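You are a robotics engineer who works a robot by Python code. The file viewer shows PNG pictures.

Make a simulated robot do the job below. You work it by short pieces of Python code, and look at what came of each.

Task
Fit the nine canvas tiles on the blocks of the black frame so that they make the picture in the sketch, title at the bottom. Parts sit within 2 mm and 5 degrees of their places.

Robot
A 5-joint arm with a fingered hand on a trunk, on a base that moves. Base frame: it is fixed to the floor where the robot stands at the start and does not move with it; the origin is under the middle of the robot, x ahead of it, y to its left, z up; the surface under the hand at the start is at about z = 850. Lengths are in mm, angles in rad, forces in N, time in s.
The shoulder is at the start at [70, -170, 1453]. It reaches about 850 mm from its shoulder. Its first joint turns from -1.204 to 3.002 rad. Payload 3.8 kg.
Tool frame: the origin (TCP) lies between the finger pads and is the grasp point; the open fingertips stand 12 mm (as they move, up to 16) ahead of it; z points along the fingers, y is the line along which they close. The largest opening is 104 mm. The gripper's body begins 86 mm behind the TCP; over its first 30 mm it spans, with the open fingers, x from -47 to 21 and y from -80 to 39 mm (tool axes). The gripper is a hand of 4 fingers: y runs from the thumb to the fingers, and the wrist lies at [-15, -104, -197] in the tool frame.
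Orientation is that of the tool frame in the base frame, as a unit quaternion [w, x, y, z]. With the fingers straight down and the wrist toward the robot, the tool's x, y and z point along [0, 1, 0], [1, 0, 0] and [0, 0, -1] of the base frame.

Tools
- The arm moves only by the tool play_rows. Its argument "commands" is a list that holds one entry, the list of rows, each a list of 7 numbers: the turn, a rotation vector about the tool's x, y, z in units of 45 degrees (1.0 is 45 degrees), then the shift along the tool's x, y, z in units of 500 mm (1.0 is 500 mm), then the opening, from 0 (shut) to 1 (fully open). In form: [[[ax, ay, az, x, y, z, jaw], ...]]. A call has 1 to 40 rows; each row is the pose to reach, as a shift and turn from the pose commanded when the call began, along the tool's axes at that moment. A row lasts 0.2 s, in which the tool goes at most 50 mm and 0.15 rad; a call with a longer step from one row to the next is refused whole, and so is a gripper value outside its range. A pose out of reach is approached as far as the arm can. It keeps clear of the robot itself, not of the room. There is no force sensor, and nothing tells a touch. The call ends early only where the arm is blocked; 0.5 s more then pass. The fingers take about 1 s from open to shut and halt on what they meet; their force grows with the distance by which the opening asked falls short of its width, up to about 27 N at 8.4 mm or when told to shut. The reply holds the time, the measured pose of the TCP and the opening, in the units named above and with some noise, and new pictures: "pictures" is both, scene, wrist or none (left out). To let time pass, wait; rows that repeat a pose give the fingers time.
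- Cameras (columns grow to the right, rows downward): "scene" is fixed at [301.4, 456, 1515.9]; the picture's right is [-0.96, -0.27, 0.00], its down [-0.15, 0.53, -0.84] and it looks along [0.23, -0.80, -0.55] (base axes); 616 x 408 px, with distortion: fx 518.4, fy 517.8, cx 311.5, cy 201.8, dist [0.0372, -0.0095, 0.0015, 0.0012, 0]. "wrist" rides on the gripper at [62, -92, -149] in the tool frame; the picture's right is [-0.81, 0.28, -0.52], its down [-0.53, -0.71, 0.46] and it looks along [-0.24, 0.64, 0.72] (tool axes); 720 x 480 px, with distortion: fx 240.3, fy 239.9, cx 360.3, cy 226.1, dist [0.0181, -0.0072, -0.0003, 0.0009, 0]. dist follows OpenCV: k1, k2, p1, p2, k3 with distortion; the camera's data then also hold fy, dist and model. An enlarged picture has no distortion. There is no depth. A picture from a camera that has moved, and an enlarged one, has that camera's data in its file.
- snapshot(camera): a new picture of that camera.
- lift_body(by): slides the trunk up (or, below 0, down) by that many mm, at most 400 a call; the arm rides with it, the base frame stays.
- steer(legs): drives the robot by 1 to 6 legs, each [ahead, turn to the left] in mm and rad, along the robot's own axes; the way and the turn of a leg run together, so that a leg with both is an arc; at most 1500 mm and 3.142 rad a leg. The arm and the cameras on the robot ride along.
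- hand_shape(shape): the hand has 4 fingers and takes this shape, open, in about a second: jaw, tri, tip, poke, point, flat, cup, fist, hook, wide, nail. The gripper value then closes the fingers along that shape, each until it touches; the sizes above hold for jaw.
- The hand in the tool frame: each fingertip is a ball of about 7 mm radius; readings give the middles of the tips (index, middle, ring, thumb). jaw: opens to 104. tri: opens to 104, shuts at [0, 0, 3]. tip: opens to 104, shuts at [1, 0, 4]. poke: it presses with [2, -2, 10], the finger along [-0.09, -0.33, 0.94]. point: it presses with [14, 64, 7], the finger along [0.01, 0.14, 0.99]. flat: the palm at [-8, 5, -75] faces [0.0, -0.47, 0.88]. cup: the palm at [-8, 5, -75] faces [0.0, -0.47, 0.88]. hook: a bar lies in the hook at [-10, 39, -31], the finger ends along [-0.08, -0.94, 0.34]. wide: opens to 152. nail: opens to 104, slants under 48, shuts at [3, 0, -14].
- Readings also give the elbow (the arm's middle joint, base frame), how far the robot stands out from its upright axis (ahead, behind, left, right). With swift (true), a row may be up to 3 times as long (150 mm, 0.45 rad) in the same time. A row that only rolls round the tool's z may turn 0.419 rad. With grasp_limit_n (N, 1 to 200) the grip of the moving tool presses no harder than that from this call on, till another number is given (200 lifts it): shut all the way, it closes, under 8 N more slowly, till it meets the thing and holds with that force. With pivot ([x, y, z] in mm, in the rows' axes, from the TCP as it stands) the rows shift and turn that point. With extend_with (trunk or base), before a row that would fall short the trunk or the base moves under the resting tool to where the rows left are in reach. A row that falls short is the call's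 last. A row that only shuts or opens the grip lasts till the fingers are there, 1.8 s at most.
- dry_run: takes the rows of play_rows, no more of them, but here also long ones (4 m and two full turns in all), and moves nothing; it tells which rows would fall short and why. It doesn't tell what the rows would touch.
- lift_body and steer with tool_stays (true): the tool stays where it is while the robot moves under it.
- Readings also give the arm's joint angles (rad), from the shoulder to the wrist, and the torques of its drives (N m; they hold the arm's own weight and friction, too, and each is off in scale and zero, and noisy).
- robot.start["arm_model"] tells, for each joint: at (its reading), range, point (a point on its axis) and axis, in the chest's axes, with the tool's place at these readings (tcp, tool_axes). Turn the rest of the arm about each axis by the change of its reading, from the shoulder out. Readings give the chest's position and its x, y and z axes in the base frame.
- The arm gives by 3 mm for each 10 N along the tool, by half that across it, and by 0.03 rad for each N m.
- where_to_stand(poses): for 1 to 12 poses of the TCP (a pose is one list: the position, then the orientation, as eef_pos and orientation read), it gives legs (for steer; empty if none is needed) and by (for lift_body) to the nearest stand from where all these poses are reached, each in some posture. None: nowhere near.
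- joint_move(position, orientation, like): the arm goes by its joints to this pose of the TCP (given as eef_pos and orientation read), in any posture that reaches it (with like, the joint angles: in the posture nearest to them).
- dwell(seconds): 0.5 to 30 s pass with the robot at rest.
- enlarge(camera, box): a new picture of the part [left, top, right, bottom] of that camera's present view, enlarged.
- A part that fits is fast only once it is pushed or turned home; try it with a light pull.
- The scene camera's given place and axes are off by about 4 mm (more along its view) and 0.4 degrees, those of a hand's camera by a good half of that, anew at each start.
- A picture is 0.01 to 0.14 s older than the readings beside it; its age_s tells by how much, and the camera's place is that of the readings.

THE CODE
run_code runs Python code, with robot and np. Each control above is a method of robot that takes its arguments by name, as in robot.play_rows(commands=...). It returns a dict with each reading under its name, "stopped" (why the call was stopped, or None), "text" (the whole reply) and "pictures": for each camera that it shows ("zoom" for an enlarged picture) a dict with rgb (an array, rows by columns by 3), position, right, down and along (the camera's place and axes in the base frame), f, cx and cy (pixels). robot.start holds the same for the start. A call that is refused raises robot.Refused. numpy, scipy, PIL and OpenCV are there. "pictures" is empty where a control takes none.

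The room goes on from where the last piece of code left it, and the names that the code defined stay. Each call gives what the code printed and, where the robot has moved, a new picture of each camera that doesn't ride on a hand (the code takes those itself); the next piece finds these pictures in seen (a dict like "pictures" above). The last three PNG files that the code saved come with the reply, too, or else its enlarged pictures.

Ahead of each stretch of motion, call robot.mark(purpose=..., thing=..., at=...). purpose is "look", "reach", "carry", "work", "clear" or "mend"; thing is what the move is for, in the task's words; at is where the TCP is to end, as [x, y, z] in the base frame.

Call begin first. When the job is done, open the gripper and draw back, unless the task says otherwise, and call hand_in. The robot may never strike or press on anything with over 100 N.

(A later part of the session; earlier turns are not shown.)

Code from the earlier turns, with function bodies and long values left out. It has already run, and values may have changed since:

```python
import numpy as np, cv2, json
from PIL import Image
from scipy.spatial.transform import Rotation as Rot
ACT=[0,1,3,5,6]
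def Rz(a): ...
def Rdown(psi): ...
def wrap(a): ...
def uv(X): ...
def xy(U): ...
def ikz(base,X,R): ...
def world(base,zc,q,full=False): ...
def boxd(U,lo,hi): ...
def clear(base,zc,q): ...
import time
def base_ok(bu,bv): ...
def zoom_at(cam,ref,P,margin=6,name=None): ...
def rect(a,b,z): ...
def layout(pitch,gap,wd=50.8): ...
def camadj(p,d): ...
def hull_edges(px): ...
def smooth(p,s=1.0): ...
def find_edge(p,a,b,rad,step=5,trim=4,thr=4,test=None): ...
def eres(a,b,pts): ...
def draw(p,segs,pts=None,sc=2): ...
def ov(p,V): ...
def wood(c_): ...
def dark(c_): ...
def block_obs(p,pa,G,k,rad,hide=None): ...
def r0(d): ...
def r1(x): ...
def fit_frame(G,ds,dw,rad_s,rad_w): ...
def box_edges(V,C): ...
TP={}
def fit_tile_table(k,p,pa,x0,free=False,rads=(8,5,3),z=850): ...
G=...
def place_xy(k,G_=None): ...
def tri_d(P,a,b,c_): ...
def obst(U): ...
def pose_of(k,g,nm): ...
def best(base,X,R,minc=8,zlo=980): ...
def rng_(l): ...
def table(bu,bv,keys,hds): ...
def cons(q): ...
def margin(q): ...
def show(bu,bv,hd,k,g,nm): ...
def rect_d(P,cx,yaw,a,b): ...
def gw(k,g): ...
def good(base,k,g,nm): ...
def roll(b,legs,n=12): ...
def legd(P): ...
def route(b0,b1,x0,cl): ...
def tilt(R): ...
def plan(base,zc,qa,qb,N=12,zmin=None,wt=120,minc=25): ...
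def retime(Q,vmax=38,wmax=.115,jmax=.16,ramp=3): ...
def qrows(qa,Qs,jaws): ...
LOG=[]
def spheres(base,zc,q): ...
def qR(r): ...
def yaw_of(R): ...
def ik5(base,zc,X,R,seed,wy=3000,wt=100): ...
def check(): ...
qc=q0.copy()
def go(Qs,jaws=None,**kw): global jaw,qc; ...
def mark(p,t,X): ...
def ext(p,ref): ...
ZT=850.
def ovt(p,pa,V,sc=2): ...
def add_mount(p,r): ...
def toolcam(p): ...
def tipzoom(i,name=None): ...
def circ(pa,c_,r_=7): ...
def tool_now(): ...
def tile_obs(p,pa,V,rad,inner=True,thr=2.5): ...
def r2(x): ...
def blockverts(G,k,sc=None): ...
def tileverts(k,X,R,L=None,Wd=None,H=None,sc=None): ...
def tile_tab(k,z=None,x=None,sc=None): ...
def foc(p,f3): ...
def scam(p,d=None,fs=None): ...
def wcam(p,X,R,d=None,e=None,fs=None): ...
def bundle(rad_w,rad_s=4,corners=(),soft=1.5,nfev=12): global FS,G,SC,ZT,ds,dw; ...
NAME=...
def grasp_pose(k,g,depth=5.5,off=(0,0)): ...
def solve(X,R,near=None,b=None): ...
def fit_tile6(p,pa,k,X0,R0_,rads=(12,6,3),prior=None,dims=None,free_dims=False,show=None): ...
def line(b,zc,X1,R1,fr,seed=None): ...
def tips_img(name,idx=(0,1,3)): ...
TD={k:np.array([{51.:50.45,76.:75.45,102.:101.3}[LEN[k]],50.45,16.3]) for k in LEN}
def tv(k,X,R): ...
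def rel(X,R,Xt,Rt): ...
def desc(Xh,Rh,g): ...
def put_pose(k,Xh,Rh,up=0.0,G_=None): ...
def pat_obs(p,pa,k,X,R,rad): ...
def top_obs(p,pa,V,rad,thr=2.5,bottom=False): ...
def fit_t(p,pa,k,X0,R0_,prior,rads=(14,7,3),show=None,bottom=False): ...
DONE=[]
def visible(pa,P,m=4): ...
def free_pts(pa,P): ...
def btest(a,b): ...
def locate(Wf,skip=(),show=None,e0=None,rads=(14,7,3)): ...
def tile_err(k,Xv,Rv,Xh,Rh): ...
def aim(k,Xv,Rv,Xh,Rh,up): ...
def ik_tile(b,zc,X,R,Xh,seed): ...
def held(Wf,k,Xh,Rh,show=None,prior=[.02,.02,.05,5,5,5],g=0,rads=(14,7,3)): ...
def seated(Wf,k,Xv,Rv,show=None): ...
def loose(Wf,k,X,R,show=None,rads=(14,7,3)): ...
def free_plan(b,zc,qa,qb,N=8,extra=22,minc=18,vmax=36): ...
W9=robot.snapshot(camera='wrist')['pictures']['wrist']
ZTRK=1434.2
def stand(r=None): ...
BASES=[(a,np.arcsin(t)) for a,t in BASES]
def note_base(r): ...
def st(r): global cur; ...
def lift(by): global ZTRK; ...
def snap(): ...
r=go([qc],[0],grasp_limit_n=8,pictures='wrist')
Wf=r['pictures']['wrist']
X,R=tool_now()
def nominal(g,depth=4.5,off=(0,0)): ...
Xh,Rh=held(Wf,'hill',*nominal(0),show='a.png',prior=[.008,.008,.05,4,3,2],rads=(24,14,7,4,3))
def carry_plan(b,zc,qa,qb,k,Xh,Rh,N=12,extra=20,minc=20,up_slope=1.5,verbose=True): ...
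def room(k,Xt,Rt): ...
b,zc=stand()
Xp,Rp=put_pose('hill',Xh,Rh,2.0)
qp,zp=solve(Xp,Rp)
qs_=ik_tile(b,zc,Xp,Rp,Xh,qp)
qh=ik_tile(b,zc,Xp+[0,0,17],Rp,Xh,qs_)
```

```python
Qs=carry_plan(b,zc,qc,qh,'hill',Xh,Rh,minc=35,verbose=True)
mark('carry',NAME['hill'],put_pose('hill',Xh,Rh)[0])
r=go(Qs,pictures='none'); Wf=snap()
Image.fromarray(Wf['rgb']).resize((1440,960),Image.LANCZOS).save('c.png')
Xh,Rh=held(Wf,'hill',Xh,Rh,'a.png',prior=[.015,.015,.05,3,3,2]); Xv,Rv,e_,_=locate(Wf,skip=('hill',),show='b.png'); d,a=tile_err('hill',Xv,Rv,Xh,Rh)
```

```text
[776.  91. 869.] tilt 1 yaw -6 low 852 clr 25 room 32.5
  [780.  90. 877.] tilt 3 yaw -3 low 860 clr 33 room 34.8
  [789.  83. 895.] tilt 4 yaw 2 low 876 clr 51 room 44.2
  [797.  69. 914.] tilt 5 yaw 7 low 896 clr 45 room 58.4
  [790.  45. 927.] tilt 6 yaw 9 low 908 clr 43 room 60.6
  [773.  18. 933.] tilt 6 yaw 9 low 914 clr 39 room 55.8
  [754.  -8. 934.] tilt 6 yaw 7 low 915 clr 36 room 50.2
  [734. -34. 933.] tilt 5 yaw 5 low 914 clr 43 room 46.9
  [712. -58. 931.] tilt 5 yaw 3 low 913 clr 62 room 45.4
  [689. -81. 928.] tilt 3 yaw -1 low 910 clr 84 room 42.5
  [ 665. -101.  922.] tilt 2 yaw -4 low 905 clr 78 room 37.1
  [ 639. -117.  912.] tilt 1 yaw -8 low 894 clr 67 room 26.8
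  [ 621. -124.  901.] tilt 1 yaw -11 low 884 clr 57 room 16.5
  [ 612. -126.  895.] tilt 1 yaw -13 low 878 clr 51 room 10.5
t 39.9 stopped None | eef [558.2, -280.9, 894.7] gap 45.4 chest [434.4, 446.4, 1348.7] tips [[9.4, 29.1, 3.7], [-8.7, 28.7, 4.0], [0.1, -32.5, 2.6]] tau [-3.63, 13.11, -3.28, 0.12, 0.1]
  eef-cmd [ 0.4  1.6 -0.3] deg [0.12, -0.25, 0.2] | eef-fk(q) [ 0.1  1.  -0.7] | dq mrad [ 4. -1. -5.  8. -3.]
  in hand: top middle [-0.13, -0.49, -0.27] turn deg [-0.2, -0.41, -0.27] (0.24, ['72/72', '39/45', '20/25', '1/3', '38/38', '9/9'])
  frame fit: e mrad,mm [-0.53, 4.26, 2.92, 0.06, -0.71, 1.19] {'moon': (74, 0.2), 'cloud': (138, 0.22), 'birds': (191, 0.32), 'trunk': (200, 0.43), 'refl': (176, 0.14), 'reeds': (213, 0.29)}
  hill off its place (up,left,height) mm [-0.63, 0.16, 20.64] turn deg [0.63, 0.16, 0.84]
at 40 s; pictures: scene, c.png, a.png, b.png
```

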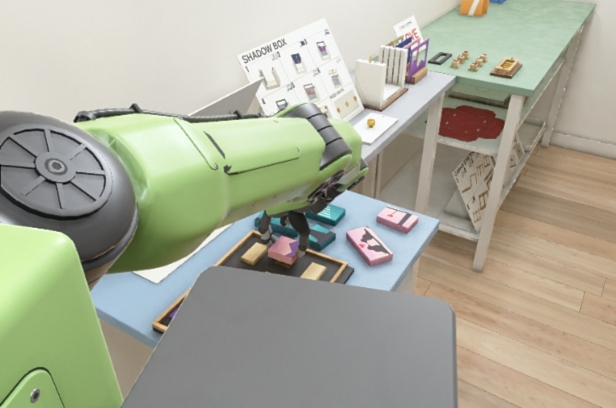

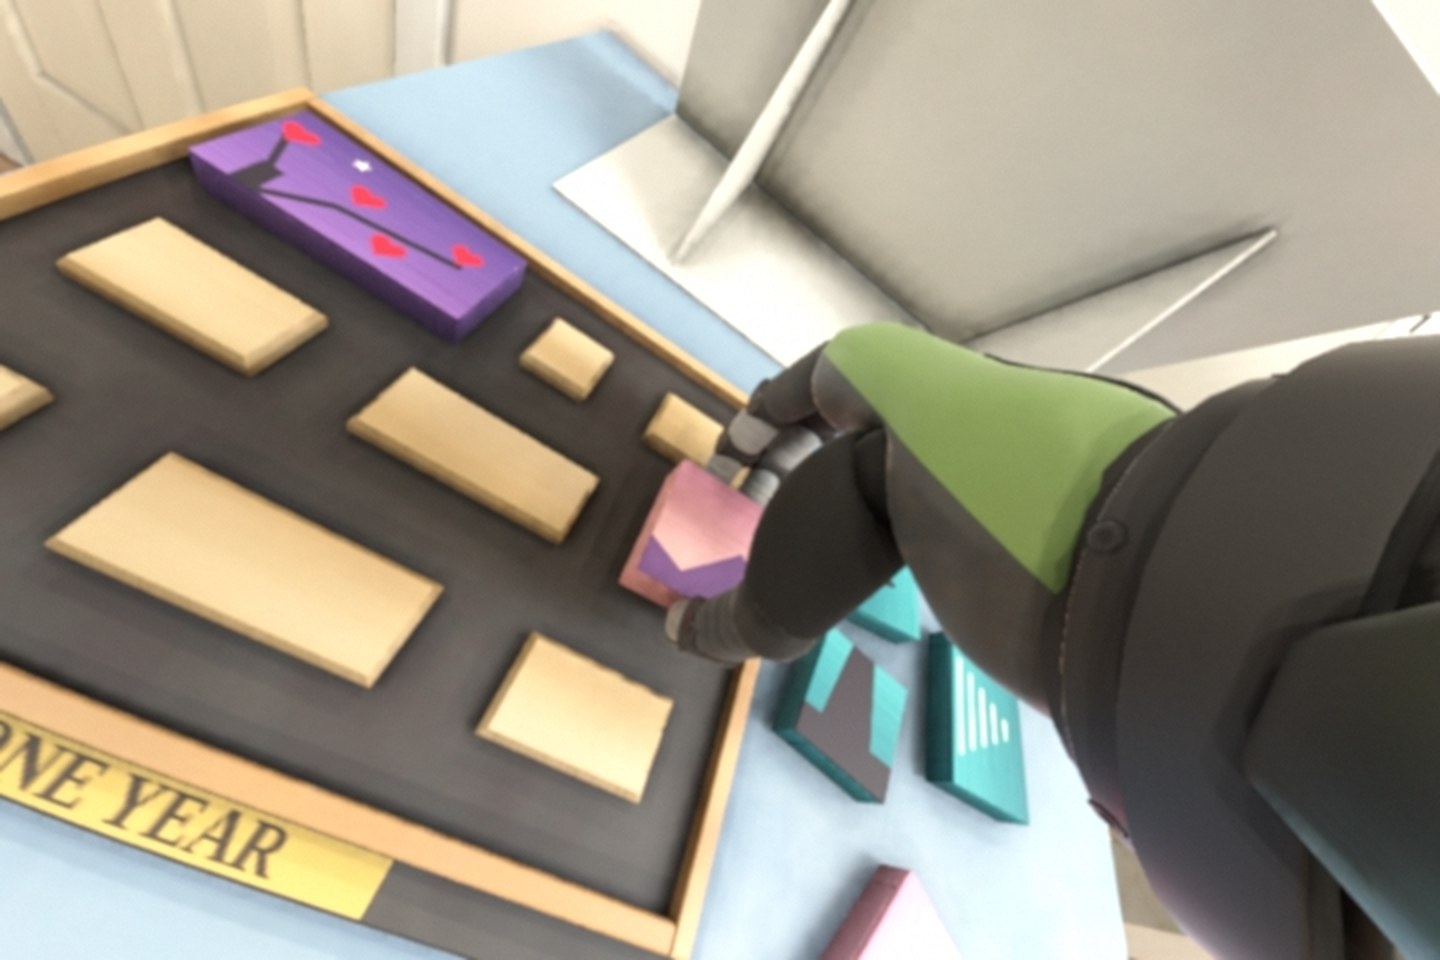

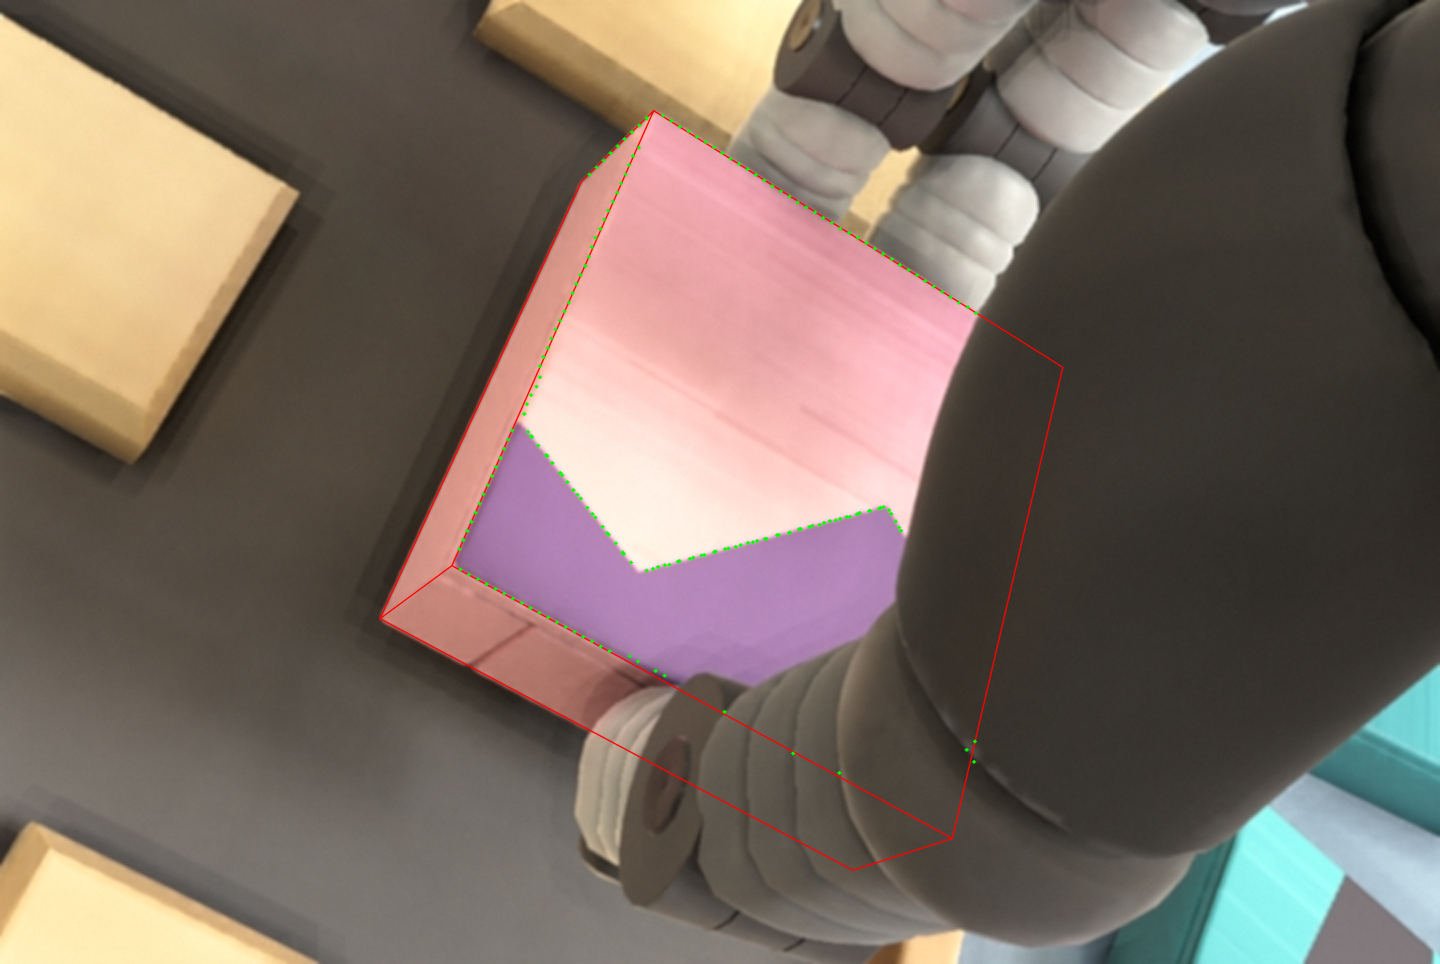

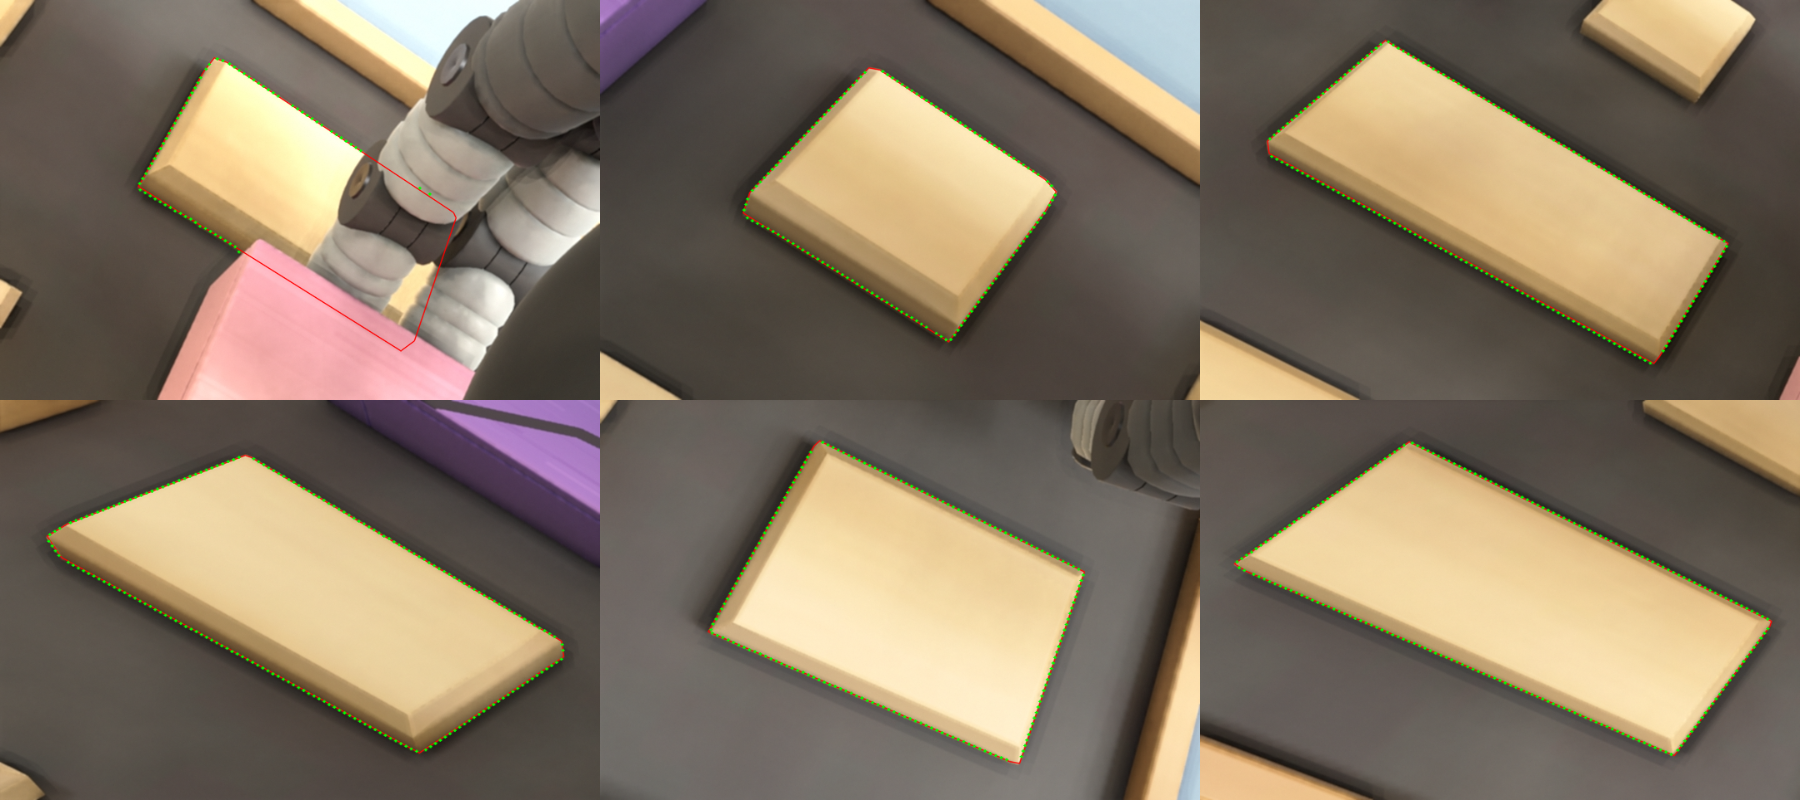

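```python
def descend(k,Xv,Rv,Xh,Rh,up,fr=(.2,.48,.72,.9,1)):
    b,zc=stand(); Xc,Rc=world(b,zc,qc); Xa_,Ra_=aim(k,Xv,Rv,Xh,Rh,up)
    P0,P1=Xc+Rc@Xh,Xa_+Ra_@Xh; y0,y1=yaw_of(Rc),yaw_of(Ra_); Qs=[]; q=qc
    for f_ in fr:
        g_=min(1,f_*2.2); P=P0+(P1-P0)*[g_,g_,f_]; R=Rz(wrap(y0-y1)*(1-g_))@Ra_
        q=ik_tile(b,zc,P-R@Xh,R,Xh,q); Qs.append(q)
    print('  tile tilt on the way down',[round(float(np.degrees(Rot.from_matrix(world(b,zc,q)[1]@Ra_.T).magnitude())),1) for q in Qs])
    return go(Qs,pictures='none')
descend('hill',Xv,Rv,Xh,Rh,0.3); Wf=snap()
Xh,Rh=held(Wf,'hill',Xh,Rh,'a.png',prior=[.015,.015,.05,3,3,2]); Xv,Rv,e_,_=locate(Wf,skip=('hill',),e0=e_); d,a=tile_err('hill',Xv,Rv,Xh,Rh)
```

```text
tile tilt on the way down [0.5, 0.5, 1.3, 1.9, 2.2]
t 41.2 stopped None | eef [558.9, -282.5, 875.0] gap 45.4 chest [434.4, 446.4, 1348.8] tips [[9.4, 29.1, 3.7], [-8.7, 28.7, 4.0], [0.1, -32.5, 2.6]] tau [-4.34, 12.02, -2.57, -0.01, 0.15]
  eef-cmd [ 0.5 -0.5  0.4] deg [0.09, -0.03, 0.24] | eef-fk(q) [ 0.4 -1.3  0.3] | dq mrad [-2.  1.  1.  2.  1.]
  in hand: top middle [-0.02, -0.35, -0.26] turn deg [-0.77, -0.07, 0.33] (0.2, ['72/72', '40/41', '10/22', '38/38', '9/9'])
  frame fit: e mrad,mm [3.49, -1.13, -2.17, -0.43, 0.29, 1.42] {'moon': (73, 0.25), 'cloud': (139, 0.18), 'birds': (193, 0.38), 'trunk': (214, 0.4), 'refl': (177, 0.23), 'reeds': (224, 0.42)}
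  hill off its place (up,left,height) mm [-0.15, 0.2, 0.69] turn deg [-1.58, -1.13, -0.92]
at 41 s; pictures: scene, a.png
```

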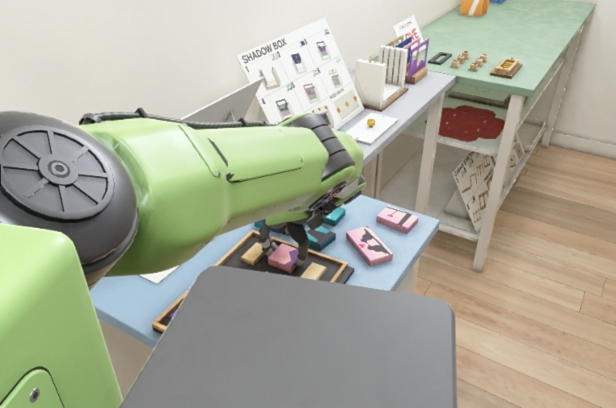

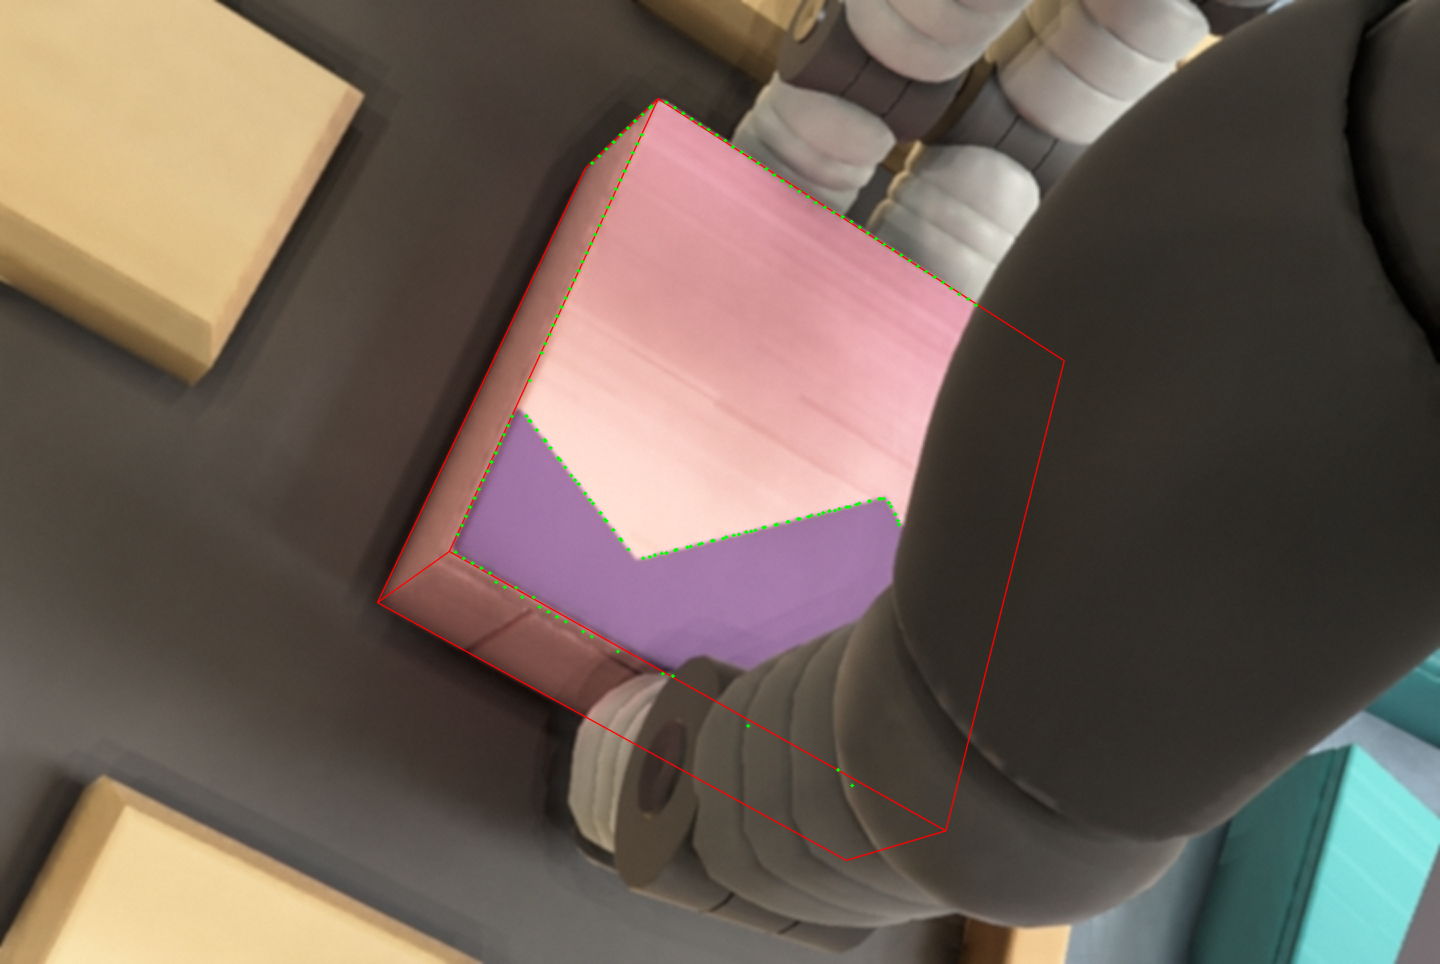

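```python
def pose_of(k,g,nm):
    if nm=='pick': return grasp_pose(k,g,4.5)
    return place_xy(k)+[0,0,16.3+2],Rdown(np.radians(G[2]+g))
def good(base,k,g,nm):
    for q,zc,c_ in best(base,*pose_of(k,g,nm),zlo=1050):
        cs=cons(q)
        if margin(q)>=0.075 and zc<(1480 if cs[1]<1.5 and margin(q)>.15 else 1460) and cs[3]>48 and cs[0]<(3.6 if nm=='put' else 6): return q,zc
t0=time.time(); GD={}; HB=list(range(-32,39,2))
OPT=[('moon',0),('moon',90),('cloud',-90),('refl',0),('refl',-90),('reeds',0),('root',0),('root',-90),('trunk',0),('trunk',-90),('birds',0)]
CB=[(bu,bv) for bu in (85,100,115,130) for bv in (100,130,160,190,220,250) if legd(np.array([np.r_[xy([bu,bv])[0],0]]))[0]>=320]
for bu,bv in CB:
    b=xy([bu,bv])[0]
    for k,g in OPT:
        for nm in ('pick','put'): GD[bu,bv,k,g,nm]=[hd for hd in HB if good((b[0],b[1],np.radians(hd)),k,g,nm)]
    s=''
    for k,g in OPT:
        A_,B_=GD[bu,bv,k,g,'pick'],GD[bu,bv,k,g,'put']; com=sorted(set(A_)&set(B_))
        if com: s+=f' {k}{g}:{rng_(com)};'
        elif A_ and B_: s+=f' {k}{g}:({rng_(A_)}|{rng_(B_)});'
    print(bu,bv,s)
print(time.time()-t0)
```

```text
85 100  moon0:(0..10|-32..-30,20..36); moon90:4..26; cloud-90:26..30; refl0:-4..4; refl-90:18..22; reeds0:6..18; root0:20..22; trunk0:(-24..-16|8..38); trunk-90:(-32..-18,-8..10|36..36); birds0:-14..-14,28..30;
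85 130  moon0:0..0; moon90:2..24; cloud-90:22..26; refl0:-2..4; refl-90:14..18; reeds0:10..18; root0:10..22; trunk0:(-24..-16|2..38); trunk-90:(-32..-20,-8..12,38..38|34..34); birds0:-26..-20,26..28;
85 160  moon0:0..6; moon90:2..20; cloud-90:20..24; refl0:6..6; refl-90:10..16; reeds0:4..6; root0:2..22; root-90:(0..8|34..34); trunk0:(-22..-18|-4..34); trunk-90:(-32..-20,-8..16,36..38|30..32); birds0:-26..-26,10..14,22..26;
85 190  moon0:2..4; moon90:2..16; cloud-90:16..22; refl-90:6..12; reeds0:0..4; root0:-6..0,6..22; root-90:(-2..6|30..32); trunk0:(-18..-16|-10..-8,24..30); trunk-90:(-32..-18,-10..20,36..38|28..30); birds0:-6..26;
85 220  moon0:4..6; cloud-90:(8..12|14..20); refl-90:2..10; reeds0:-2..4,10..10; root0:-20..-16,8..20; root-90:(-6..6|26..28); trunk-90:(-32..20,34..38|24..26); birds0:-8..10,16..26;
85 250  refl-90:-2..8; reeds0:-2..8; root0:-26..-22,14..16; root-90:(-8..6|24..26); trunk-90:(-32..16,32..36|20..24); birds0:-12..6,14..24;
100 100  moon0:(-2..8|-32..-30,16..20,26..34); moon90:2..24; cloud-90:26..28; refl0:-6..2; refl-90:18..22; reeds0:6..18; trunk0:(-26..-18|10..30,36..38); trunk-90:(-32..-20,-10..8|38..38); birds0:-14..-14,22..28;
100 130  moon0:-2..6; moon90:2..20; cloud-90:22..26; refl0:-4..2; refl-90:14..18; reeds0:4..16; root0:14..20; trunk0:(-26..-18|4..36); trunk-90:(-32..-22,-10..10,38..38|34..34); birds0:-28..-20,24..24;
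100 160  moon0:-2..4; moon90:0..18; cloud-90:20..24; refl0:0..0; refl-90:10..16; reeds0:0..4,12..16; root0:6..20; root-90:(0..8|34..36); trunk0:(-24..-20|-4..32); trunk-90:(-32..-22,-10..14,34..38|30..32); birds0:-28..-26,-2..6,20..24;
100 190  moon0:-2..2; moon90:0..16; cloud-90:16..22; refl-90:4..12; reeds0:-2..2; root0:-6..-2,6..20; root-90:(-4..6|32..32); trunk0:(-22..-20|-10..-6,18..28); trunk-90:(-32..-20,-12..20,34..38|28..30); birds0:-6..4,16..24;
100 220  moon0:0..2; cloud-90:14..18; refl-90:0..10; reeds0:-4..2,8..10; root0:-22..-16,4..18; root-90:(-6..4|28..30); trunk-90:(-32..18,34..38|24..26); birds0:-10..6,14..22;
100 250  moon0:4..4; refl-90:-4..6; reeds0:-4..8; root0:-26..-22,12..14; root-90:(-8..4|24..26); trunk-90:(-32..16,32..36|20..24); birds0:-14..4,12..22;
115 100  moon0:(-4..8|-32..-30,14..18,24..32); moon90:0..22; cloud-90:26..28; refl0:-8..0; refl-90:18..22; reeds0:4..16; trunk0:(-28..-20|12..38); trunk-90:(-32..-22,-12..6|38..38); birds0:-14..-14,20..26;
115 130  moon0:-4..6; moon90:0..18; cloud-90:22..26; refl0:-8..0; refl-90:14..20; reeds0:2..14; trunk0:(-28..-22|4..34); trunk-90:(-32..-24,-12..8|34..34); birds0:-28..-20,22..22;
115 160  moon0:-4..4; moon90:-2..16; cloud-90:20..24; refl0:-4..-2; refl-90:8..16; reeds0:10..14; root0:6..18; trunk0:(-26..-22|-2..30); trunk-90:(-32..-24,-12..12,34..38|32..32); birds0:-30..-28,-2..0,20..22;
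115 190  moon0:-4..2; moon90:-2..14; cloud-90:16..22; refl0:2..2; refl-90:4..12; reeds0:-2..-2,12..12; root0:-6..-2,4..18; root-90:(-4..4|32..34); trunk0:(-24..-22|-10..-4,12..26); trunk-90:(-32..-22,-12..14,32..38|28..30); birds0:-8..-2,18..20;
115 220  moon0:-4..0; moon90:-2..12; cloud-90:12..20; refl-90:0..10; reeds0:-4..0,8..10; root0:-26..-16,2..16; root-90:(-8..2|28..30); trunk0:-20..-20; trunk-90:(-32..18,32..38|24..26); birds0:-10..-2,18..20;
115 250  moon0:0..0; refl-90:-4..6; reeds0:-6..6; root0:-28..-24,8..12; root-90:(-10..2|24..28); trunk-90:(-32..16,30..36|20..24); birds0:-14..0,16..20;
130 220  moon0:-6..-2; moon90:-4..10; cloud-90:12..18; refl-90:0..10; reeds0:-6..-4,6..10; root0:-28..-16,0..14; root-90:(-8..2|30..30); trunk0:-24..-22; trunk-90:(-32..16,30..38|26..28); birds0:-12..-6;
130 250  moon0:-4..-2; cloud-90:10..12; refl-90:-4..6; reeds0:-8..6; root0:-28..-24,6..12; root-90:(-10..0|24..28); trunk-90:(-32..14,30..34|22..24); birds0:-16..-6;
41.89478135108948
at 41 s; pictures: none, as the robot has not moved
```

```python
def show2(bu,bv,hd,k,g):
    b=xy([bu,bv])[0]; s=f'{k:6s}{g:4d} hd {hd:3d} '
    for nm in ('pick','put'):
        s+='| '
        for q,zc in ikz((b[0],b[1],np.radians(hd)),*pose_of(k,g,nm)):
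            if 1000<zc<1560 and clear((b[0],b[1],np.radians(hd)),zc,q)>5: s+=f"{np.round(q[ACT],2).tolist()} z{zc:.0f} m{margin(q):.2f} {np.round(cons(q),1).tolist()} "
    print(s)
for bb in [(105,165),(105,200)]:
    print(bb)
    for hd in (12,20,26,29,32,36): show2(*bb,hd,'trunk',-90)
    for hd in (12,18,20,22,24): show2(*bb,hd,'birds',0)
    for hd in (18,20,22,24): show2(*bb,hd,'cloud',-90)
    for hd in (2,8,10,12,14): show2(*bb,hd,'reeds',0)
    for k,g in (('root',0),('refl',-90),('moon',90)):
        for hd in (8,12): show2(*bb,hd,k,g)
```

```text
(105, 165)
trunk  -90 hd  12 | [-0.73, 0.9, 0.8, 0.34, 1.32] z1465 m0.42 [1.5, 1.4, 0.3, 82.1] | 
trunk  -90 hd  20 | [-0.61, 0.78, 0.39, 0.59, 1.28] z1486 m0.36 [2.3, 2.1, 0.5, 57.1] | 
trunk  -90 hd  26 | [-0.52, 0.73, 0.05, 0.81, 1.29] z1473 m0.02 [2.4, 2.1, 0.4, 52.5] | 
trunk  -90 hd  29 | [2.66, 2.43, 0.13, -0.93, -1.84] z1466 m0.09 [2.8, 2.3, 0.5, 49.5] | [-0.11, 0.49, 1.66, -1.97, 2.25] z1412 m0.03 [1.0, 0.5, 0.2, 151.5] 
trunk  -90 hd  32 | [2.7, 2.44, 0.3, -1.04, -1.83] z1455 m0.12 [2.5, 2.1, 0.4, 50.0] | [-0.13, 0.47, 1.46, -1.79, 2.31] z1468 m0.22 [0.9, 0.6, 0.3, 137.6] 
trunk  -90 hd  36 | [2.74, 2.45, 0.54, -1.21, -1.79] z1427 m0.12 [1.7, 1.2, 0.2, 61.1] | [-0.1, 0.44, 1.18, -1.56, 2.36] z1531 m0.45 [0.8, 0.7, 0.3, 113.0] 
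birds    0 hd  12 | [-1.08, 1.25, 1.2, 0.67, 0.83] z1383 m0.07 [1.8, 3.2, 0.5, 133.9] | [-1.03, 1.78, 2.13, -0.82, 2.14] z1297 m0.13 [1.7, 3.0, 0.1, 47.4] 
birds    0 hd  18 | [-1.07, 1.12, 1.09, 0.74, 0.8] z1401 m0.08 [1.6, 2.8, 0.6, 127.7] | [-0.95, 1.43, 2.04, -0.79, 1.86] z1335 m0.20 [2.7, 2.3, 0.5, 46.2] 
birds    0 hd  20 | [-1.07, 1.08, 1.04, 0.76, 0.79] z1406 m0.09 [1.6, 2.7, 0.6, 125.0] | [-0.91, 1.29, 1.99, -0.76, 1.75] z1355 m0.25 [1.8, 1.1, 0.3, 54.0] 
birds    0 hd  22 | [-1.06, 1.04, 0.99, 0.79, 0.78] z1411 m0.09 [1.6, 2.6, 0.6, 121.9] | [-0.84, 1.11, 1.9, -0.72, 1.59] z1385 m0.32 [1.2, 0.5, 0.1, 71.0] 
birds    0 hd  24 | [-1.05, 1.0, 0.95, 0.82, 0.77] z1415 m0.10 [1.6, 2.5, 0.6, 118.6] | 
cloud  -90 hd  18 | [-0.92, 1.48, 0.74, 0.76, 1.58] z1251 m0.23 [3.0, 1.8, 0.5, 146.6] | [0.09, 0.59, 1.54, -1.92, 1.97] z1362 m0.09 [1.1, 0.5, 0.0, 140.6] 
cloud  -90 hd  20 | [-0.92, 1.44, 0.69, 0.78, 1.57] z1258 m0.23 [3.0, 1.7, 0.5, 143.5] | [0.06, 0.58, 1.41, -1.79, 2.01] z1404 m0.21 [1.0, 0.6, 0.1, 131.4] 
cloud  -90 hd  22 | [-0.91, 1.4, 0.64, 0.81, 1.55] z1263 m0.24 [2.9, 1.7, 0.5, 140.2] | [0.04, 0.56, 1.29, -1.68, 2.05] z1440 m0.33 [0.9, 0.6, 0.1, 121.3] 
cloud  -90 hd  24 | [-0.91, 1.36, 0.59, 0.84, 1.54] z1268 m0.24 [2.9, 1.6, 0.5, 136.8] | [0.04, 0.55, 1.16, -1.57, 2.08] z1471 m0.44 [0.8, 0.7, 0.1, 110.1] 
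reeds    0 hd   2 | [0.28, 0.68, 1.32, -1.64, 1.53] z1309 m0.36 [1.1, 0.5, 0.2, 120.9] | [-1.05, 2.18, 2.42, -1.04, 2.4] z1240 m0.09 [0.6, 1.5, 0.2, 50.5] 
reeds    0 hd   8 | [0.22, 0.66, 0.98, -1.32, 1.66] z1412 m0.69 [1.0, 0.8, 0.1, 92.1] | [-0.35, 0.37, 1.45, -0.52, 0.59] z1534 m0.77 [0.7, 0.1, 0.5, 131.0] [-1.01, 1.82, 2.41, -1.06, 2.12] z1261 m0.11 [1.7, 2.2, 0.1, 36.6] 
reeds    0 hd  10 | [0.22, 0.66, 0.87, -1.23, 1.69] z1436 m0.78 [1.0, 0.9, 0.1, 81.5] | [-0.44, 0.45, 1.64, -0.63, 0.71] z1495 m0.71 [0.7, 0.2, 0.5, 139.1] [-0.99, 1.68, 2.39, -1.05, 2.01] z1271 m0.13 [2.5, 2.5, 0.4, 33.8] 
reeds    0 hd  12 | [0.23, 0.66, 0.75, -1.14, 1.71] z1456 m0.71 [1.0, 1.0, 0.1, 70.5] | [-0.53, 0.55, 1.8, -0.73, 0.85] z1457 m0.62 [0.7, 0.2, 0.4, 132.7] [-0.96, 1.51, 2.36, -1.04, 1.86] z1286 m0.16 [3.0, 2.2, 0.5, 33.3] 
reeds    0 hd  14 | [0.24, 0.66, 0.63, -1.05, 1.73] z1472 m0.59 [1.1, 1.2, 0.1, 59.3] | [-0.64, 0.7, 1.97, -0.83, 1.04] z1414 m0.51 [0.8, 0.2, 0.3, 105.0] [-0.9, 1.29, 2.3, -1.01, 1.66] z1309 m0.22 [2.0, 0.8, 0.3, 39.2] 
root     0 hd   8 | [-0.94, 1.38, 1.65, -0.42, 1.84] z1355 m0.21 [2.5, 2.9, 0.3, 72.6] | [-0.34, 0.36, 2.31, -1.39, 0.59] z1312 m0.21 [1.2, 0.4, 0.5, 116.3] 
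root     0 hd  12 | [-0.88, 1.22, 1.55, -0.37, 1.72] z1387 m0.27 [1.6, 1.4, 0.1, 85.2] | [-0.42, 0.47, 2.29, -1.32, 0.75] z1325 m0.22 [1.1, 0.5, 0.5, 106.2] 
refl   -90 hd   8 | [-0.93, 1.43, 1.26, 0.08, 1.74] z1334 m0.22 [3.6, 4.1, 0.2, 109.1] | [-0.22, 0.6, 1.87, -1.9, 1.99] z1374 m0.11 [1.1, 0.6, 0.1, 153.7] 
refl   -90 hd  12 | [-0.91, 1.32, 1.18, 0.12, 1.68] z1356 m0.25 [2.6, 2.8, 0.2, 106.5] | [-0.28, 0.58, 1.7, -1.72, 2.08] z1430 m0.29 [1.0, 0.7, 0.1, 149.9] 
moon    90 hd   8 | [-0.98, 1.68, 0.8, 0.55, 1.98] z1208 m0.17 [3.6, 2.1, 0.5, 138.9] | [-0.98, 2.01, 1.25, 0.99, 0.99] z1206 m0.17 [2.4, 1.6, 0.2, 155.9] 
moon    90 hd  12 | [-0.97, 1.58, 0.74, 0.58, 1.94] z1224 m0.18 [3.5, 1.9, 0.5, 142.5] | [-1.03, 1.92, 1.21, 0.98, 0.94] z1238 m0.12 [2.3, 1.9, 0.3, 157.6] 
(105, 200)
trunk  -90 hd  12 | [-0.76, 0.95, 0.71, 0.45, 1.38] z1437 m0.39 [1.9, 1.7, 0.4, 83.2] | 
trunk  -90 hd  20 | [-0.66, 0.84, 0.34, 0.68, 1.35] z1449 m0.30 [2.7, 2.1, 0.5, 63.4] | 
trunk  -90 hd  26 | | [-0.13, 0.51, 1.64, -1.92, 2.21] z1418 m0.09 [1.0, 0.6, 0.2, 150.1] 
trunk  -90 hd  29 | [2.59, 2.37, 0.16, -1.01, -1.77] z1422 m0.12 [2.9, 2.0, 0.5, 57.1] | [-0.14, 0.49, 1.46, -1.74, 2.27] z1470 m0.26 [0.9, 0.6, 0.2, 137.2] 
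trunk  -90 hd  32 | [2.62, 2.39, 0.33, -1.13, -1.75] z1408 m0.18 [2.6, 1.7, 0.4, 58.5] | [-0.13, 0.47, 1.27, -1.58, 2.31] z1515 m0.42 [0.8, 0.7, 0.3, 120.8] 
trunk  -90 hd  36 | [2.64, 2.4, 0.56, -1.31, -1.71] z1372 m0.17 [1.9, 1.0, 0.3, 69.4] | 
birds    0 hd  12 | [-1.08, 1.25, 1.07, 0.8, 0.84] z1371 m0.07 [1.9, 2.8, 0.5, 137.4] | [-0.97, 1.58, 2.03, -0.71, 1.94] z1319 m0.18 [3.8, 4.8, 0.5, 51.3] 
birds    0 hd  18 | [-1.07, 1.13, 0.95, 0.87, 0.81] z1385 m0.08 [1.8, 2.5, 0.5, 129.9] | [-0.89, 1.24, 1.89, -0.65, 1.67] z1371 m0.27 [1.7, 1.1, 0.2, 65.3] 
birds    0 hd  20 | [-1.06, 1.09, 0.9, 0.9, 0.8] z1389 m0.09 [1.8, 2.4, 0.5, 126.7] | [-0.83, 1.11, 1.81, -0.61, 1.55] z1397 m0.32 [1.3, 0.6, 0.1, 79.7] 
birds    0 hd  22 | [-1.06, 1.05, 0.86, 0.93, 0.79] z1392 m0.09 [1.8, 2.3, 0.5, 123.3] | [-0.75, 0.95, 1.67, -0.54, 1.41] z1435 m0.40 [1.0, 0.3, 0.0, 102.8] 
birds    0 hd  24 | [-1.05, 1.01, 0.8, 0.96, 0.78] z1395 m0.10 [1.8, 2.2, 0.5, 119.5] | [-0.56, 0.71, 1.34, -0.36, 1.16] z1512 m0.59 [0.8, 0.1, 0.2, 113.6] 
cloud  -90 hd  18 | [-0.92, 1.51, 0.55, 0.95, 1.61] z1206 m0.23 [3.0, 1.2, 0.5, 158.0] | [0.06, 0.59, 1.33, -1.69, 1.98] z1420 m0.31 [0.9, 0.6, 0.1, 124.7] 
cloud  -90 hd  20 | [-0.92, 1.47, 0.49, 0.98, 1.59] z1210 m0.23 [2.9, 1.1, 0.5, 155.3] | [0.05, 0.57, 1.21, -1.59, 2.02] z1452 m0.42 [0.9, 0.7, 0.1, 114.4] 
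cloud  -90 hd  22 | [-0.92, 1.43, 0.43, 1.02, 1.59] z1211 m0.23 [2.9, 1.0, 0.5, 152.6] | [0.05, 0.57, 1.09, -1.48, 2.05] z1480 m0.52 [0.8, 0.7, 0.1, 103.2] 
cloud  -90 hd  24 | [-0.91, 1.4, 0.37, 1.06, 1.58] z1210 m0.24 [2.9, 0.9, 0.5, 150.2] | [0.07, 0.56, 0.96, -1.38, 2.07] z1505 m0.62 [0.8, 0.8, 0.1, 90.9] 
reeds    0 hd   2 | [0.3, 0.68, 1.11, -1.45, 1.52] z1350 m0.56 [1.1, 0.6, 0.2, 103.6] | [-0.99, 1.9, 2.35, -0.94, 2.11] z1258 m0.16 [1.6, 2.3, 0.1, 46.4] 
reeds    0 hd   8 | [0.28, 0.67, 0.77, -1.15, 1.62] z1431 m0.73 [1.1, 0.9, 0.2, 72.5] | [-0.94, 1.51, 2.28, -0.93, 1.8] z1295 m0.21 [3.2, 2.6, 0.5, 41.5] 
reeds    0 hd  10 | [0.29, 0.68, 0.65, -1.06, 1.64] z1449 m0.61 [1.2, 1.1, 0.2, 61.7] | [-0.91, 1.34, 2.23, -0.9, 1.66] z1315 m0.24 [2.4, 1.4, 0.4, 45.1] 
reeds    0 hd  12 | [0.31, 0.68, 0.52, -0.97, 1.65] z1463 m0.49 [1.5, 1.4, 0.2, 51.3] | [-0.85, 1.14, 2.15, -0.86, 1.48] z1346 m0.30 [1.5, 0.5, 0.1, 57.1] 
reeds    0 hd  14 | [0.34, 0.69, 0.39, -0.89, 1.66] z1473 m0.35 [2.1, 2.1, 0.3, 42.7] | 
root     0 hd   8 | [-0.93, 1.35, 1.53, -0.29, 1.8] z1363 m0.22 [2.4, 2.7, 0.2, 82.7] | [-0.43, 0.41, 2.06, -1.06, 0.65] z1391 m0.45 [0.9, 0.3, 0.5, 126.6] 
root     0 hd  12 | [-0.88, 1.2, 1.42, -0.24, 1.71] z1393 m0.27 [1.6, 1.5, 0.1, 92.1] | [-0.51, 0.53, 2.12, -1.08, 0.83] z1377 m0.39 [0.9, 0.4, 0.4, 110.0] [-1.15, 2.16, 2.49, -1.23, 2.54] z1250 m0.01 [0.8, 1.1, 0.4, 42.1] 
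refl   -90 hd   8 | [-0.93, 1.43, 1.14, 0.21, 1.74] z1324 m0.22 [3.5, 3.6, 0.3, 115.1] | [-0.25, 0.6, 1.66, -1.67, 2.01] z1427 m0.33 [0.9, 0.7, 0.1, 146.8] 
refl   -90 hd  12 | [-0.91, 1.33, 1.05, 0.25, 1.69] z1344 m0.24 [2.8, 2.7, 0.3, 110.0] | [-0.28, 0.58, 1.5, -1.52, 2.08] z1474 m0.49 [0.8, 0.7, 0.2, 138.2] 
moon    90 hd   8 | [-0.99, 1.7, 0.59, 0.76, 2.0] z1157 m0.17 [3.3, 1.1, 0.5, 149.4] | [-1.01, 1.98, 1.14, 1.09, 0.95] z1204 m0.14 [2.3, 1.5, 0.2, 160.0] 
moon    90 hd  12 | [-0.98, 1.61, 0.51, 0.8, 1.97] z1169 m0.17 [3.2, 1.0, 0.5, 159.5] | [-1.05, 1.89, 1.1, 1.08, 0.9] z1233 m0.10 [2.3, 1.7, 0.2, 162.6]
at 41 s; pictures: none, as the robot has not moved
```

```python
B=np.r_[xy([105,180])[0],np.radians(21)]
Xg,Rg=grasp_pose('birds',0,4.5); qb,zb=solve(Xg,Rg,b=B); print(np.round(qb,2).tolist(),zb)
b,zc=stand(); mark('clear',NAME['hill'],world(b,zb+65,qc)[0])
go([qc],[62/104],pictures='none')
lift(zb+65-zc); Wf=snap(); DONE.append('hill')
Xv,Rv,e_,_=locate(Wf); seated(Wf,'hill',Xv,Rv,'a.png'); seated(Wf,'branch',Xv,Rv,'b.png')
Image.fromarray(Wf['rgb']).resize((1440,960),Image.LANCZOS).save('c.png')
b,zc=stand()
def legd(P):
    U=uv(np.c_[P[:,:2],np.zeros(len(P))]); return np.minimum(boxd(U,(438,82,0),(484,128,1)),boxd(U,(435,-410,0),(488,-360,1)))
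LB,PB=route(b,B,[[-200,.9],[-200,0],[-30,-.6]],365)
print(np.round(LB,3).tolist(),PB[-1],legd(PB).round())
print('arm clearance on the way',[round(clear(p_,zc,qb)) for p_ in PB[::3]])
Qs=free_plan(b,zc,qc,qb)
```

```text
[-1.06, 1.07, 0.0, 0.96, 0.0, 0.84, 0.79] 1401.4147887562397
t 42.5 stopped None | eef [558.7, -282.4, 874.7] gap 63.6 chest [434.5, 446.4, 1348.8] tips [[9.5, 38.5, 3.8], [-8.7, 38.3, 4.3], [0.5, -38.8, 3.2]] tau [-3.82, 12.52, -3.01, 0.07, 0.15]
  eef-cmd [ 0.2 -0.4  0.1] deg [0.08, -0.03, 0.15] | eef-fk(q) [ 0.1 -1.2 -0. ] | dq mrad [-2.  1.  1.  2.  2.]
t 44.4 stopped None | eef [558.0, -282.0, 991.4] gap 63.6 chest [432.7, 445.4, 1466.2] tips [[9.5, 38.5, 3.8], [-8.7, 38.3, 4.3], [0.5, -38.8, 3.2]] tau [-4.14, 13.01, -3.19, 0.15, 0.19]
  eef-cmd [-0.4  0.1 -0.8] deg [0.41, -0.07, 0.15] | eef-fk(q) [-1.3 -0.9 -1.8] | dq mrad [-3.  3.  1.  6.  2.]
  frame fit: e mrad,mm [-1.48, 0.1, -2.04, -0.77, 0.77, -0.62] {'moon': (143, 0.05), 'cloud': (132, 0.16), 'birds': (185, 0.29), 'trunk': (194, 0.35), 'refl': (167, 0.22), 'reeds': (208, 0.34), 'root': (181, 0.4)}
  hill off its place (up,left,height) mm [-2.73, 2.07, 5.39] turn deg [-0.73, -0.14, -1.01]
    (0.45, ['70/91', '50/51', '49/49', '45/45', '0/5', '0/4'])
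  branch off its place (up,left,height) mm [-0.36, 0.33, -0.19] turn deg [-0.05, -0.53, -0.07]
    (0.18, ['561/561', '0/40', '95/95', '29/30', '84/84', '1/8', '5/5'])
[[-272.521, 1.008], [-229.814, 0.0], [62.831, -0.702]] [148.5 146.2   0.4] [439. 438. 437. 435. 432. 429. 424. 420. 414. 408. 401. 393. 385. 378. 372. 367. 363. 360. 358. 357. 357. 358. 360. 363. 367. 366. 364. 362. 360. 358. 356.
 353. 350. 347. 344. 341. 337.]
arm clearance on the way [87, 87, 90, 95, 108, 82, 76, 88, 87, 87, 87, 87, 87]
  rows 8 max tilt 2.0 tips low [977.0, 969.0, 957.0, 946.0, 936.0, 928.0, 923.0, 920.0] min clr 87.0
at 44 s; pictures: scene, a.png, b.png, c.png
```

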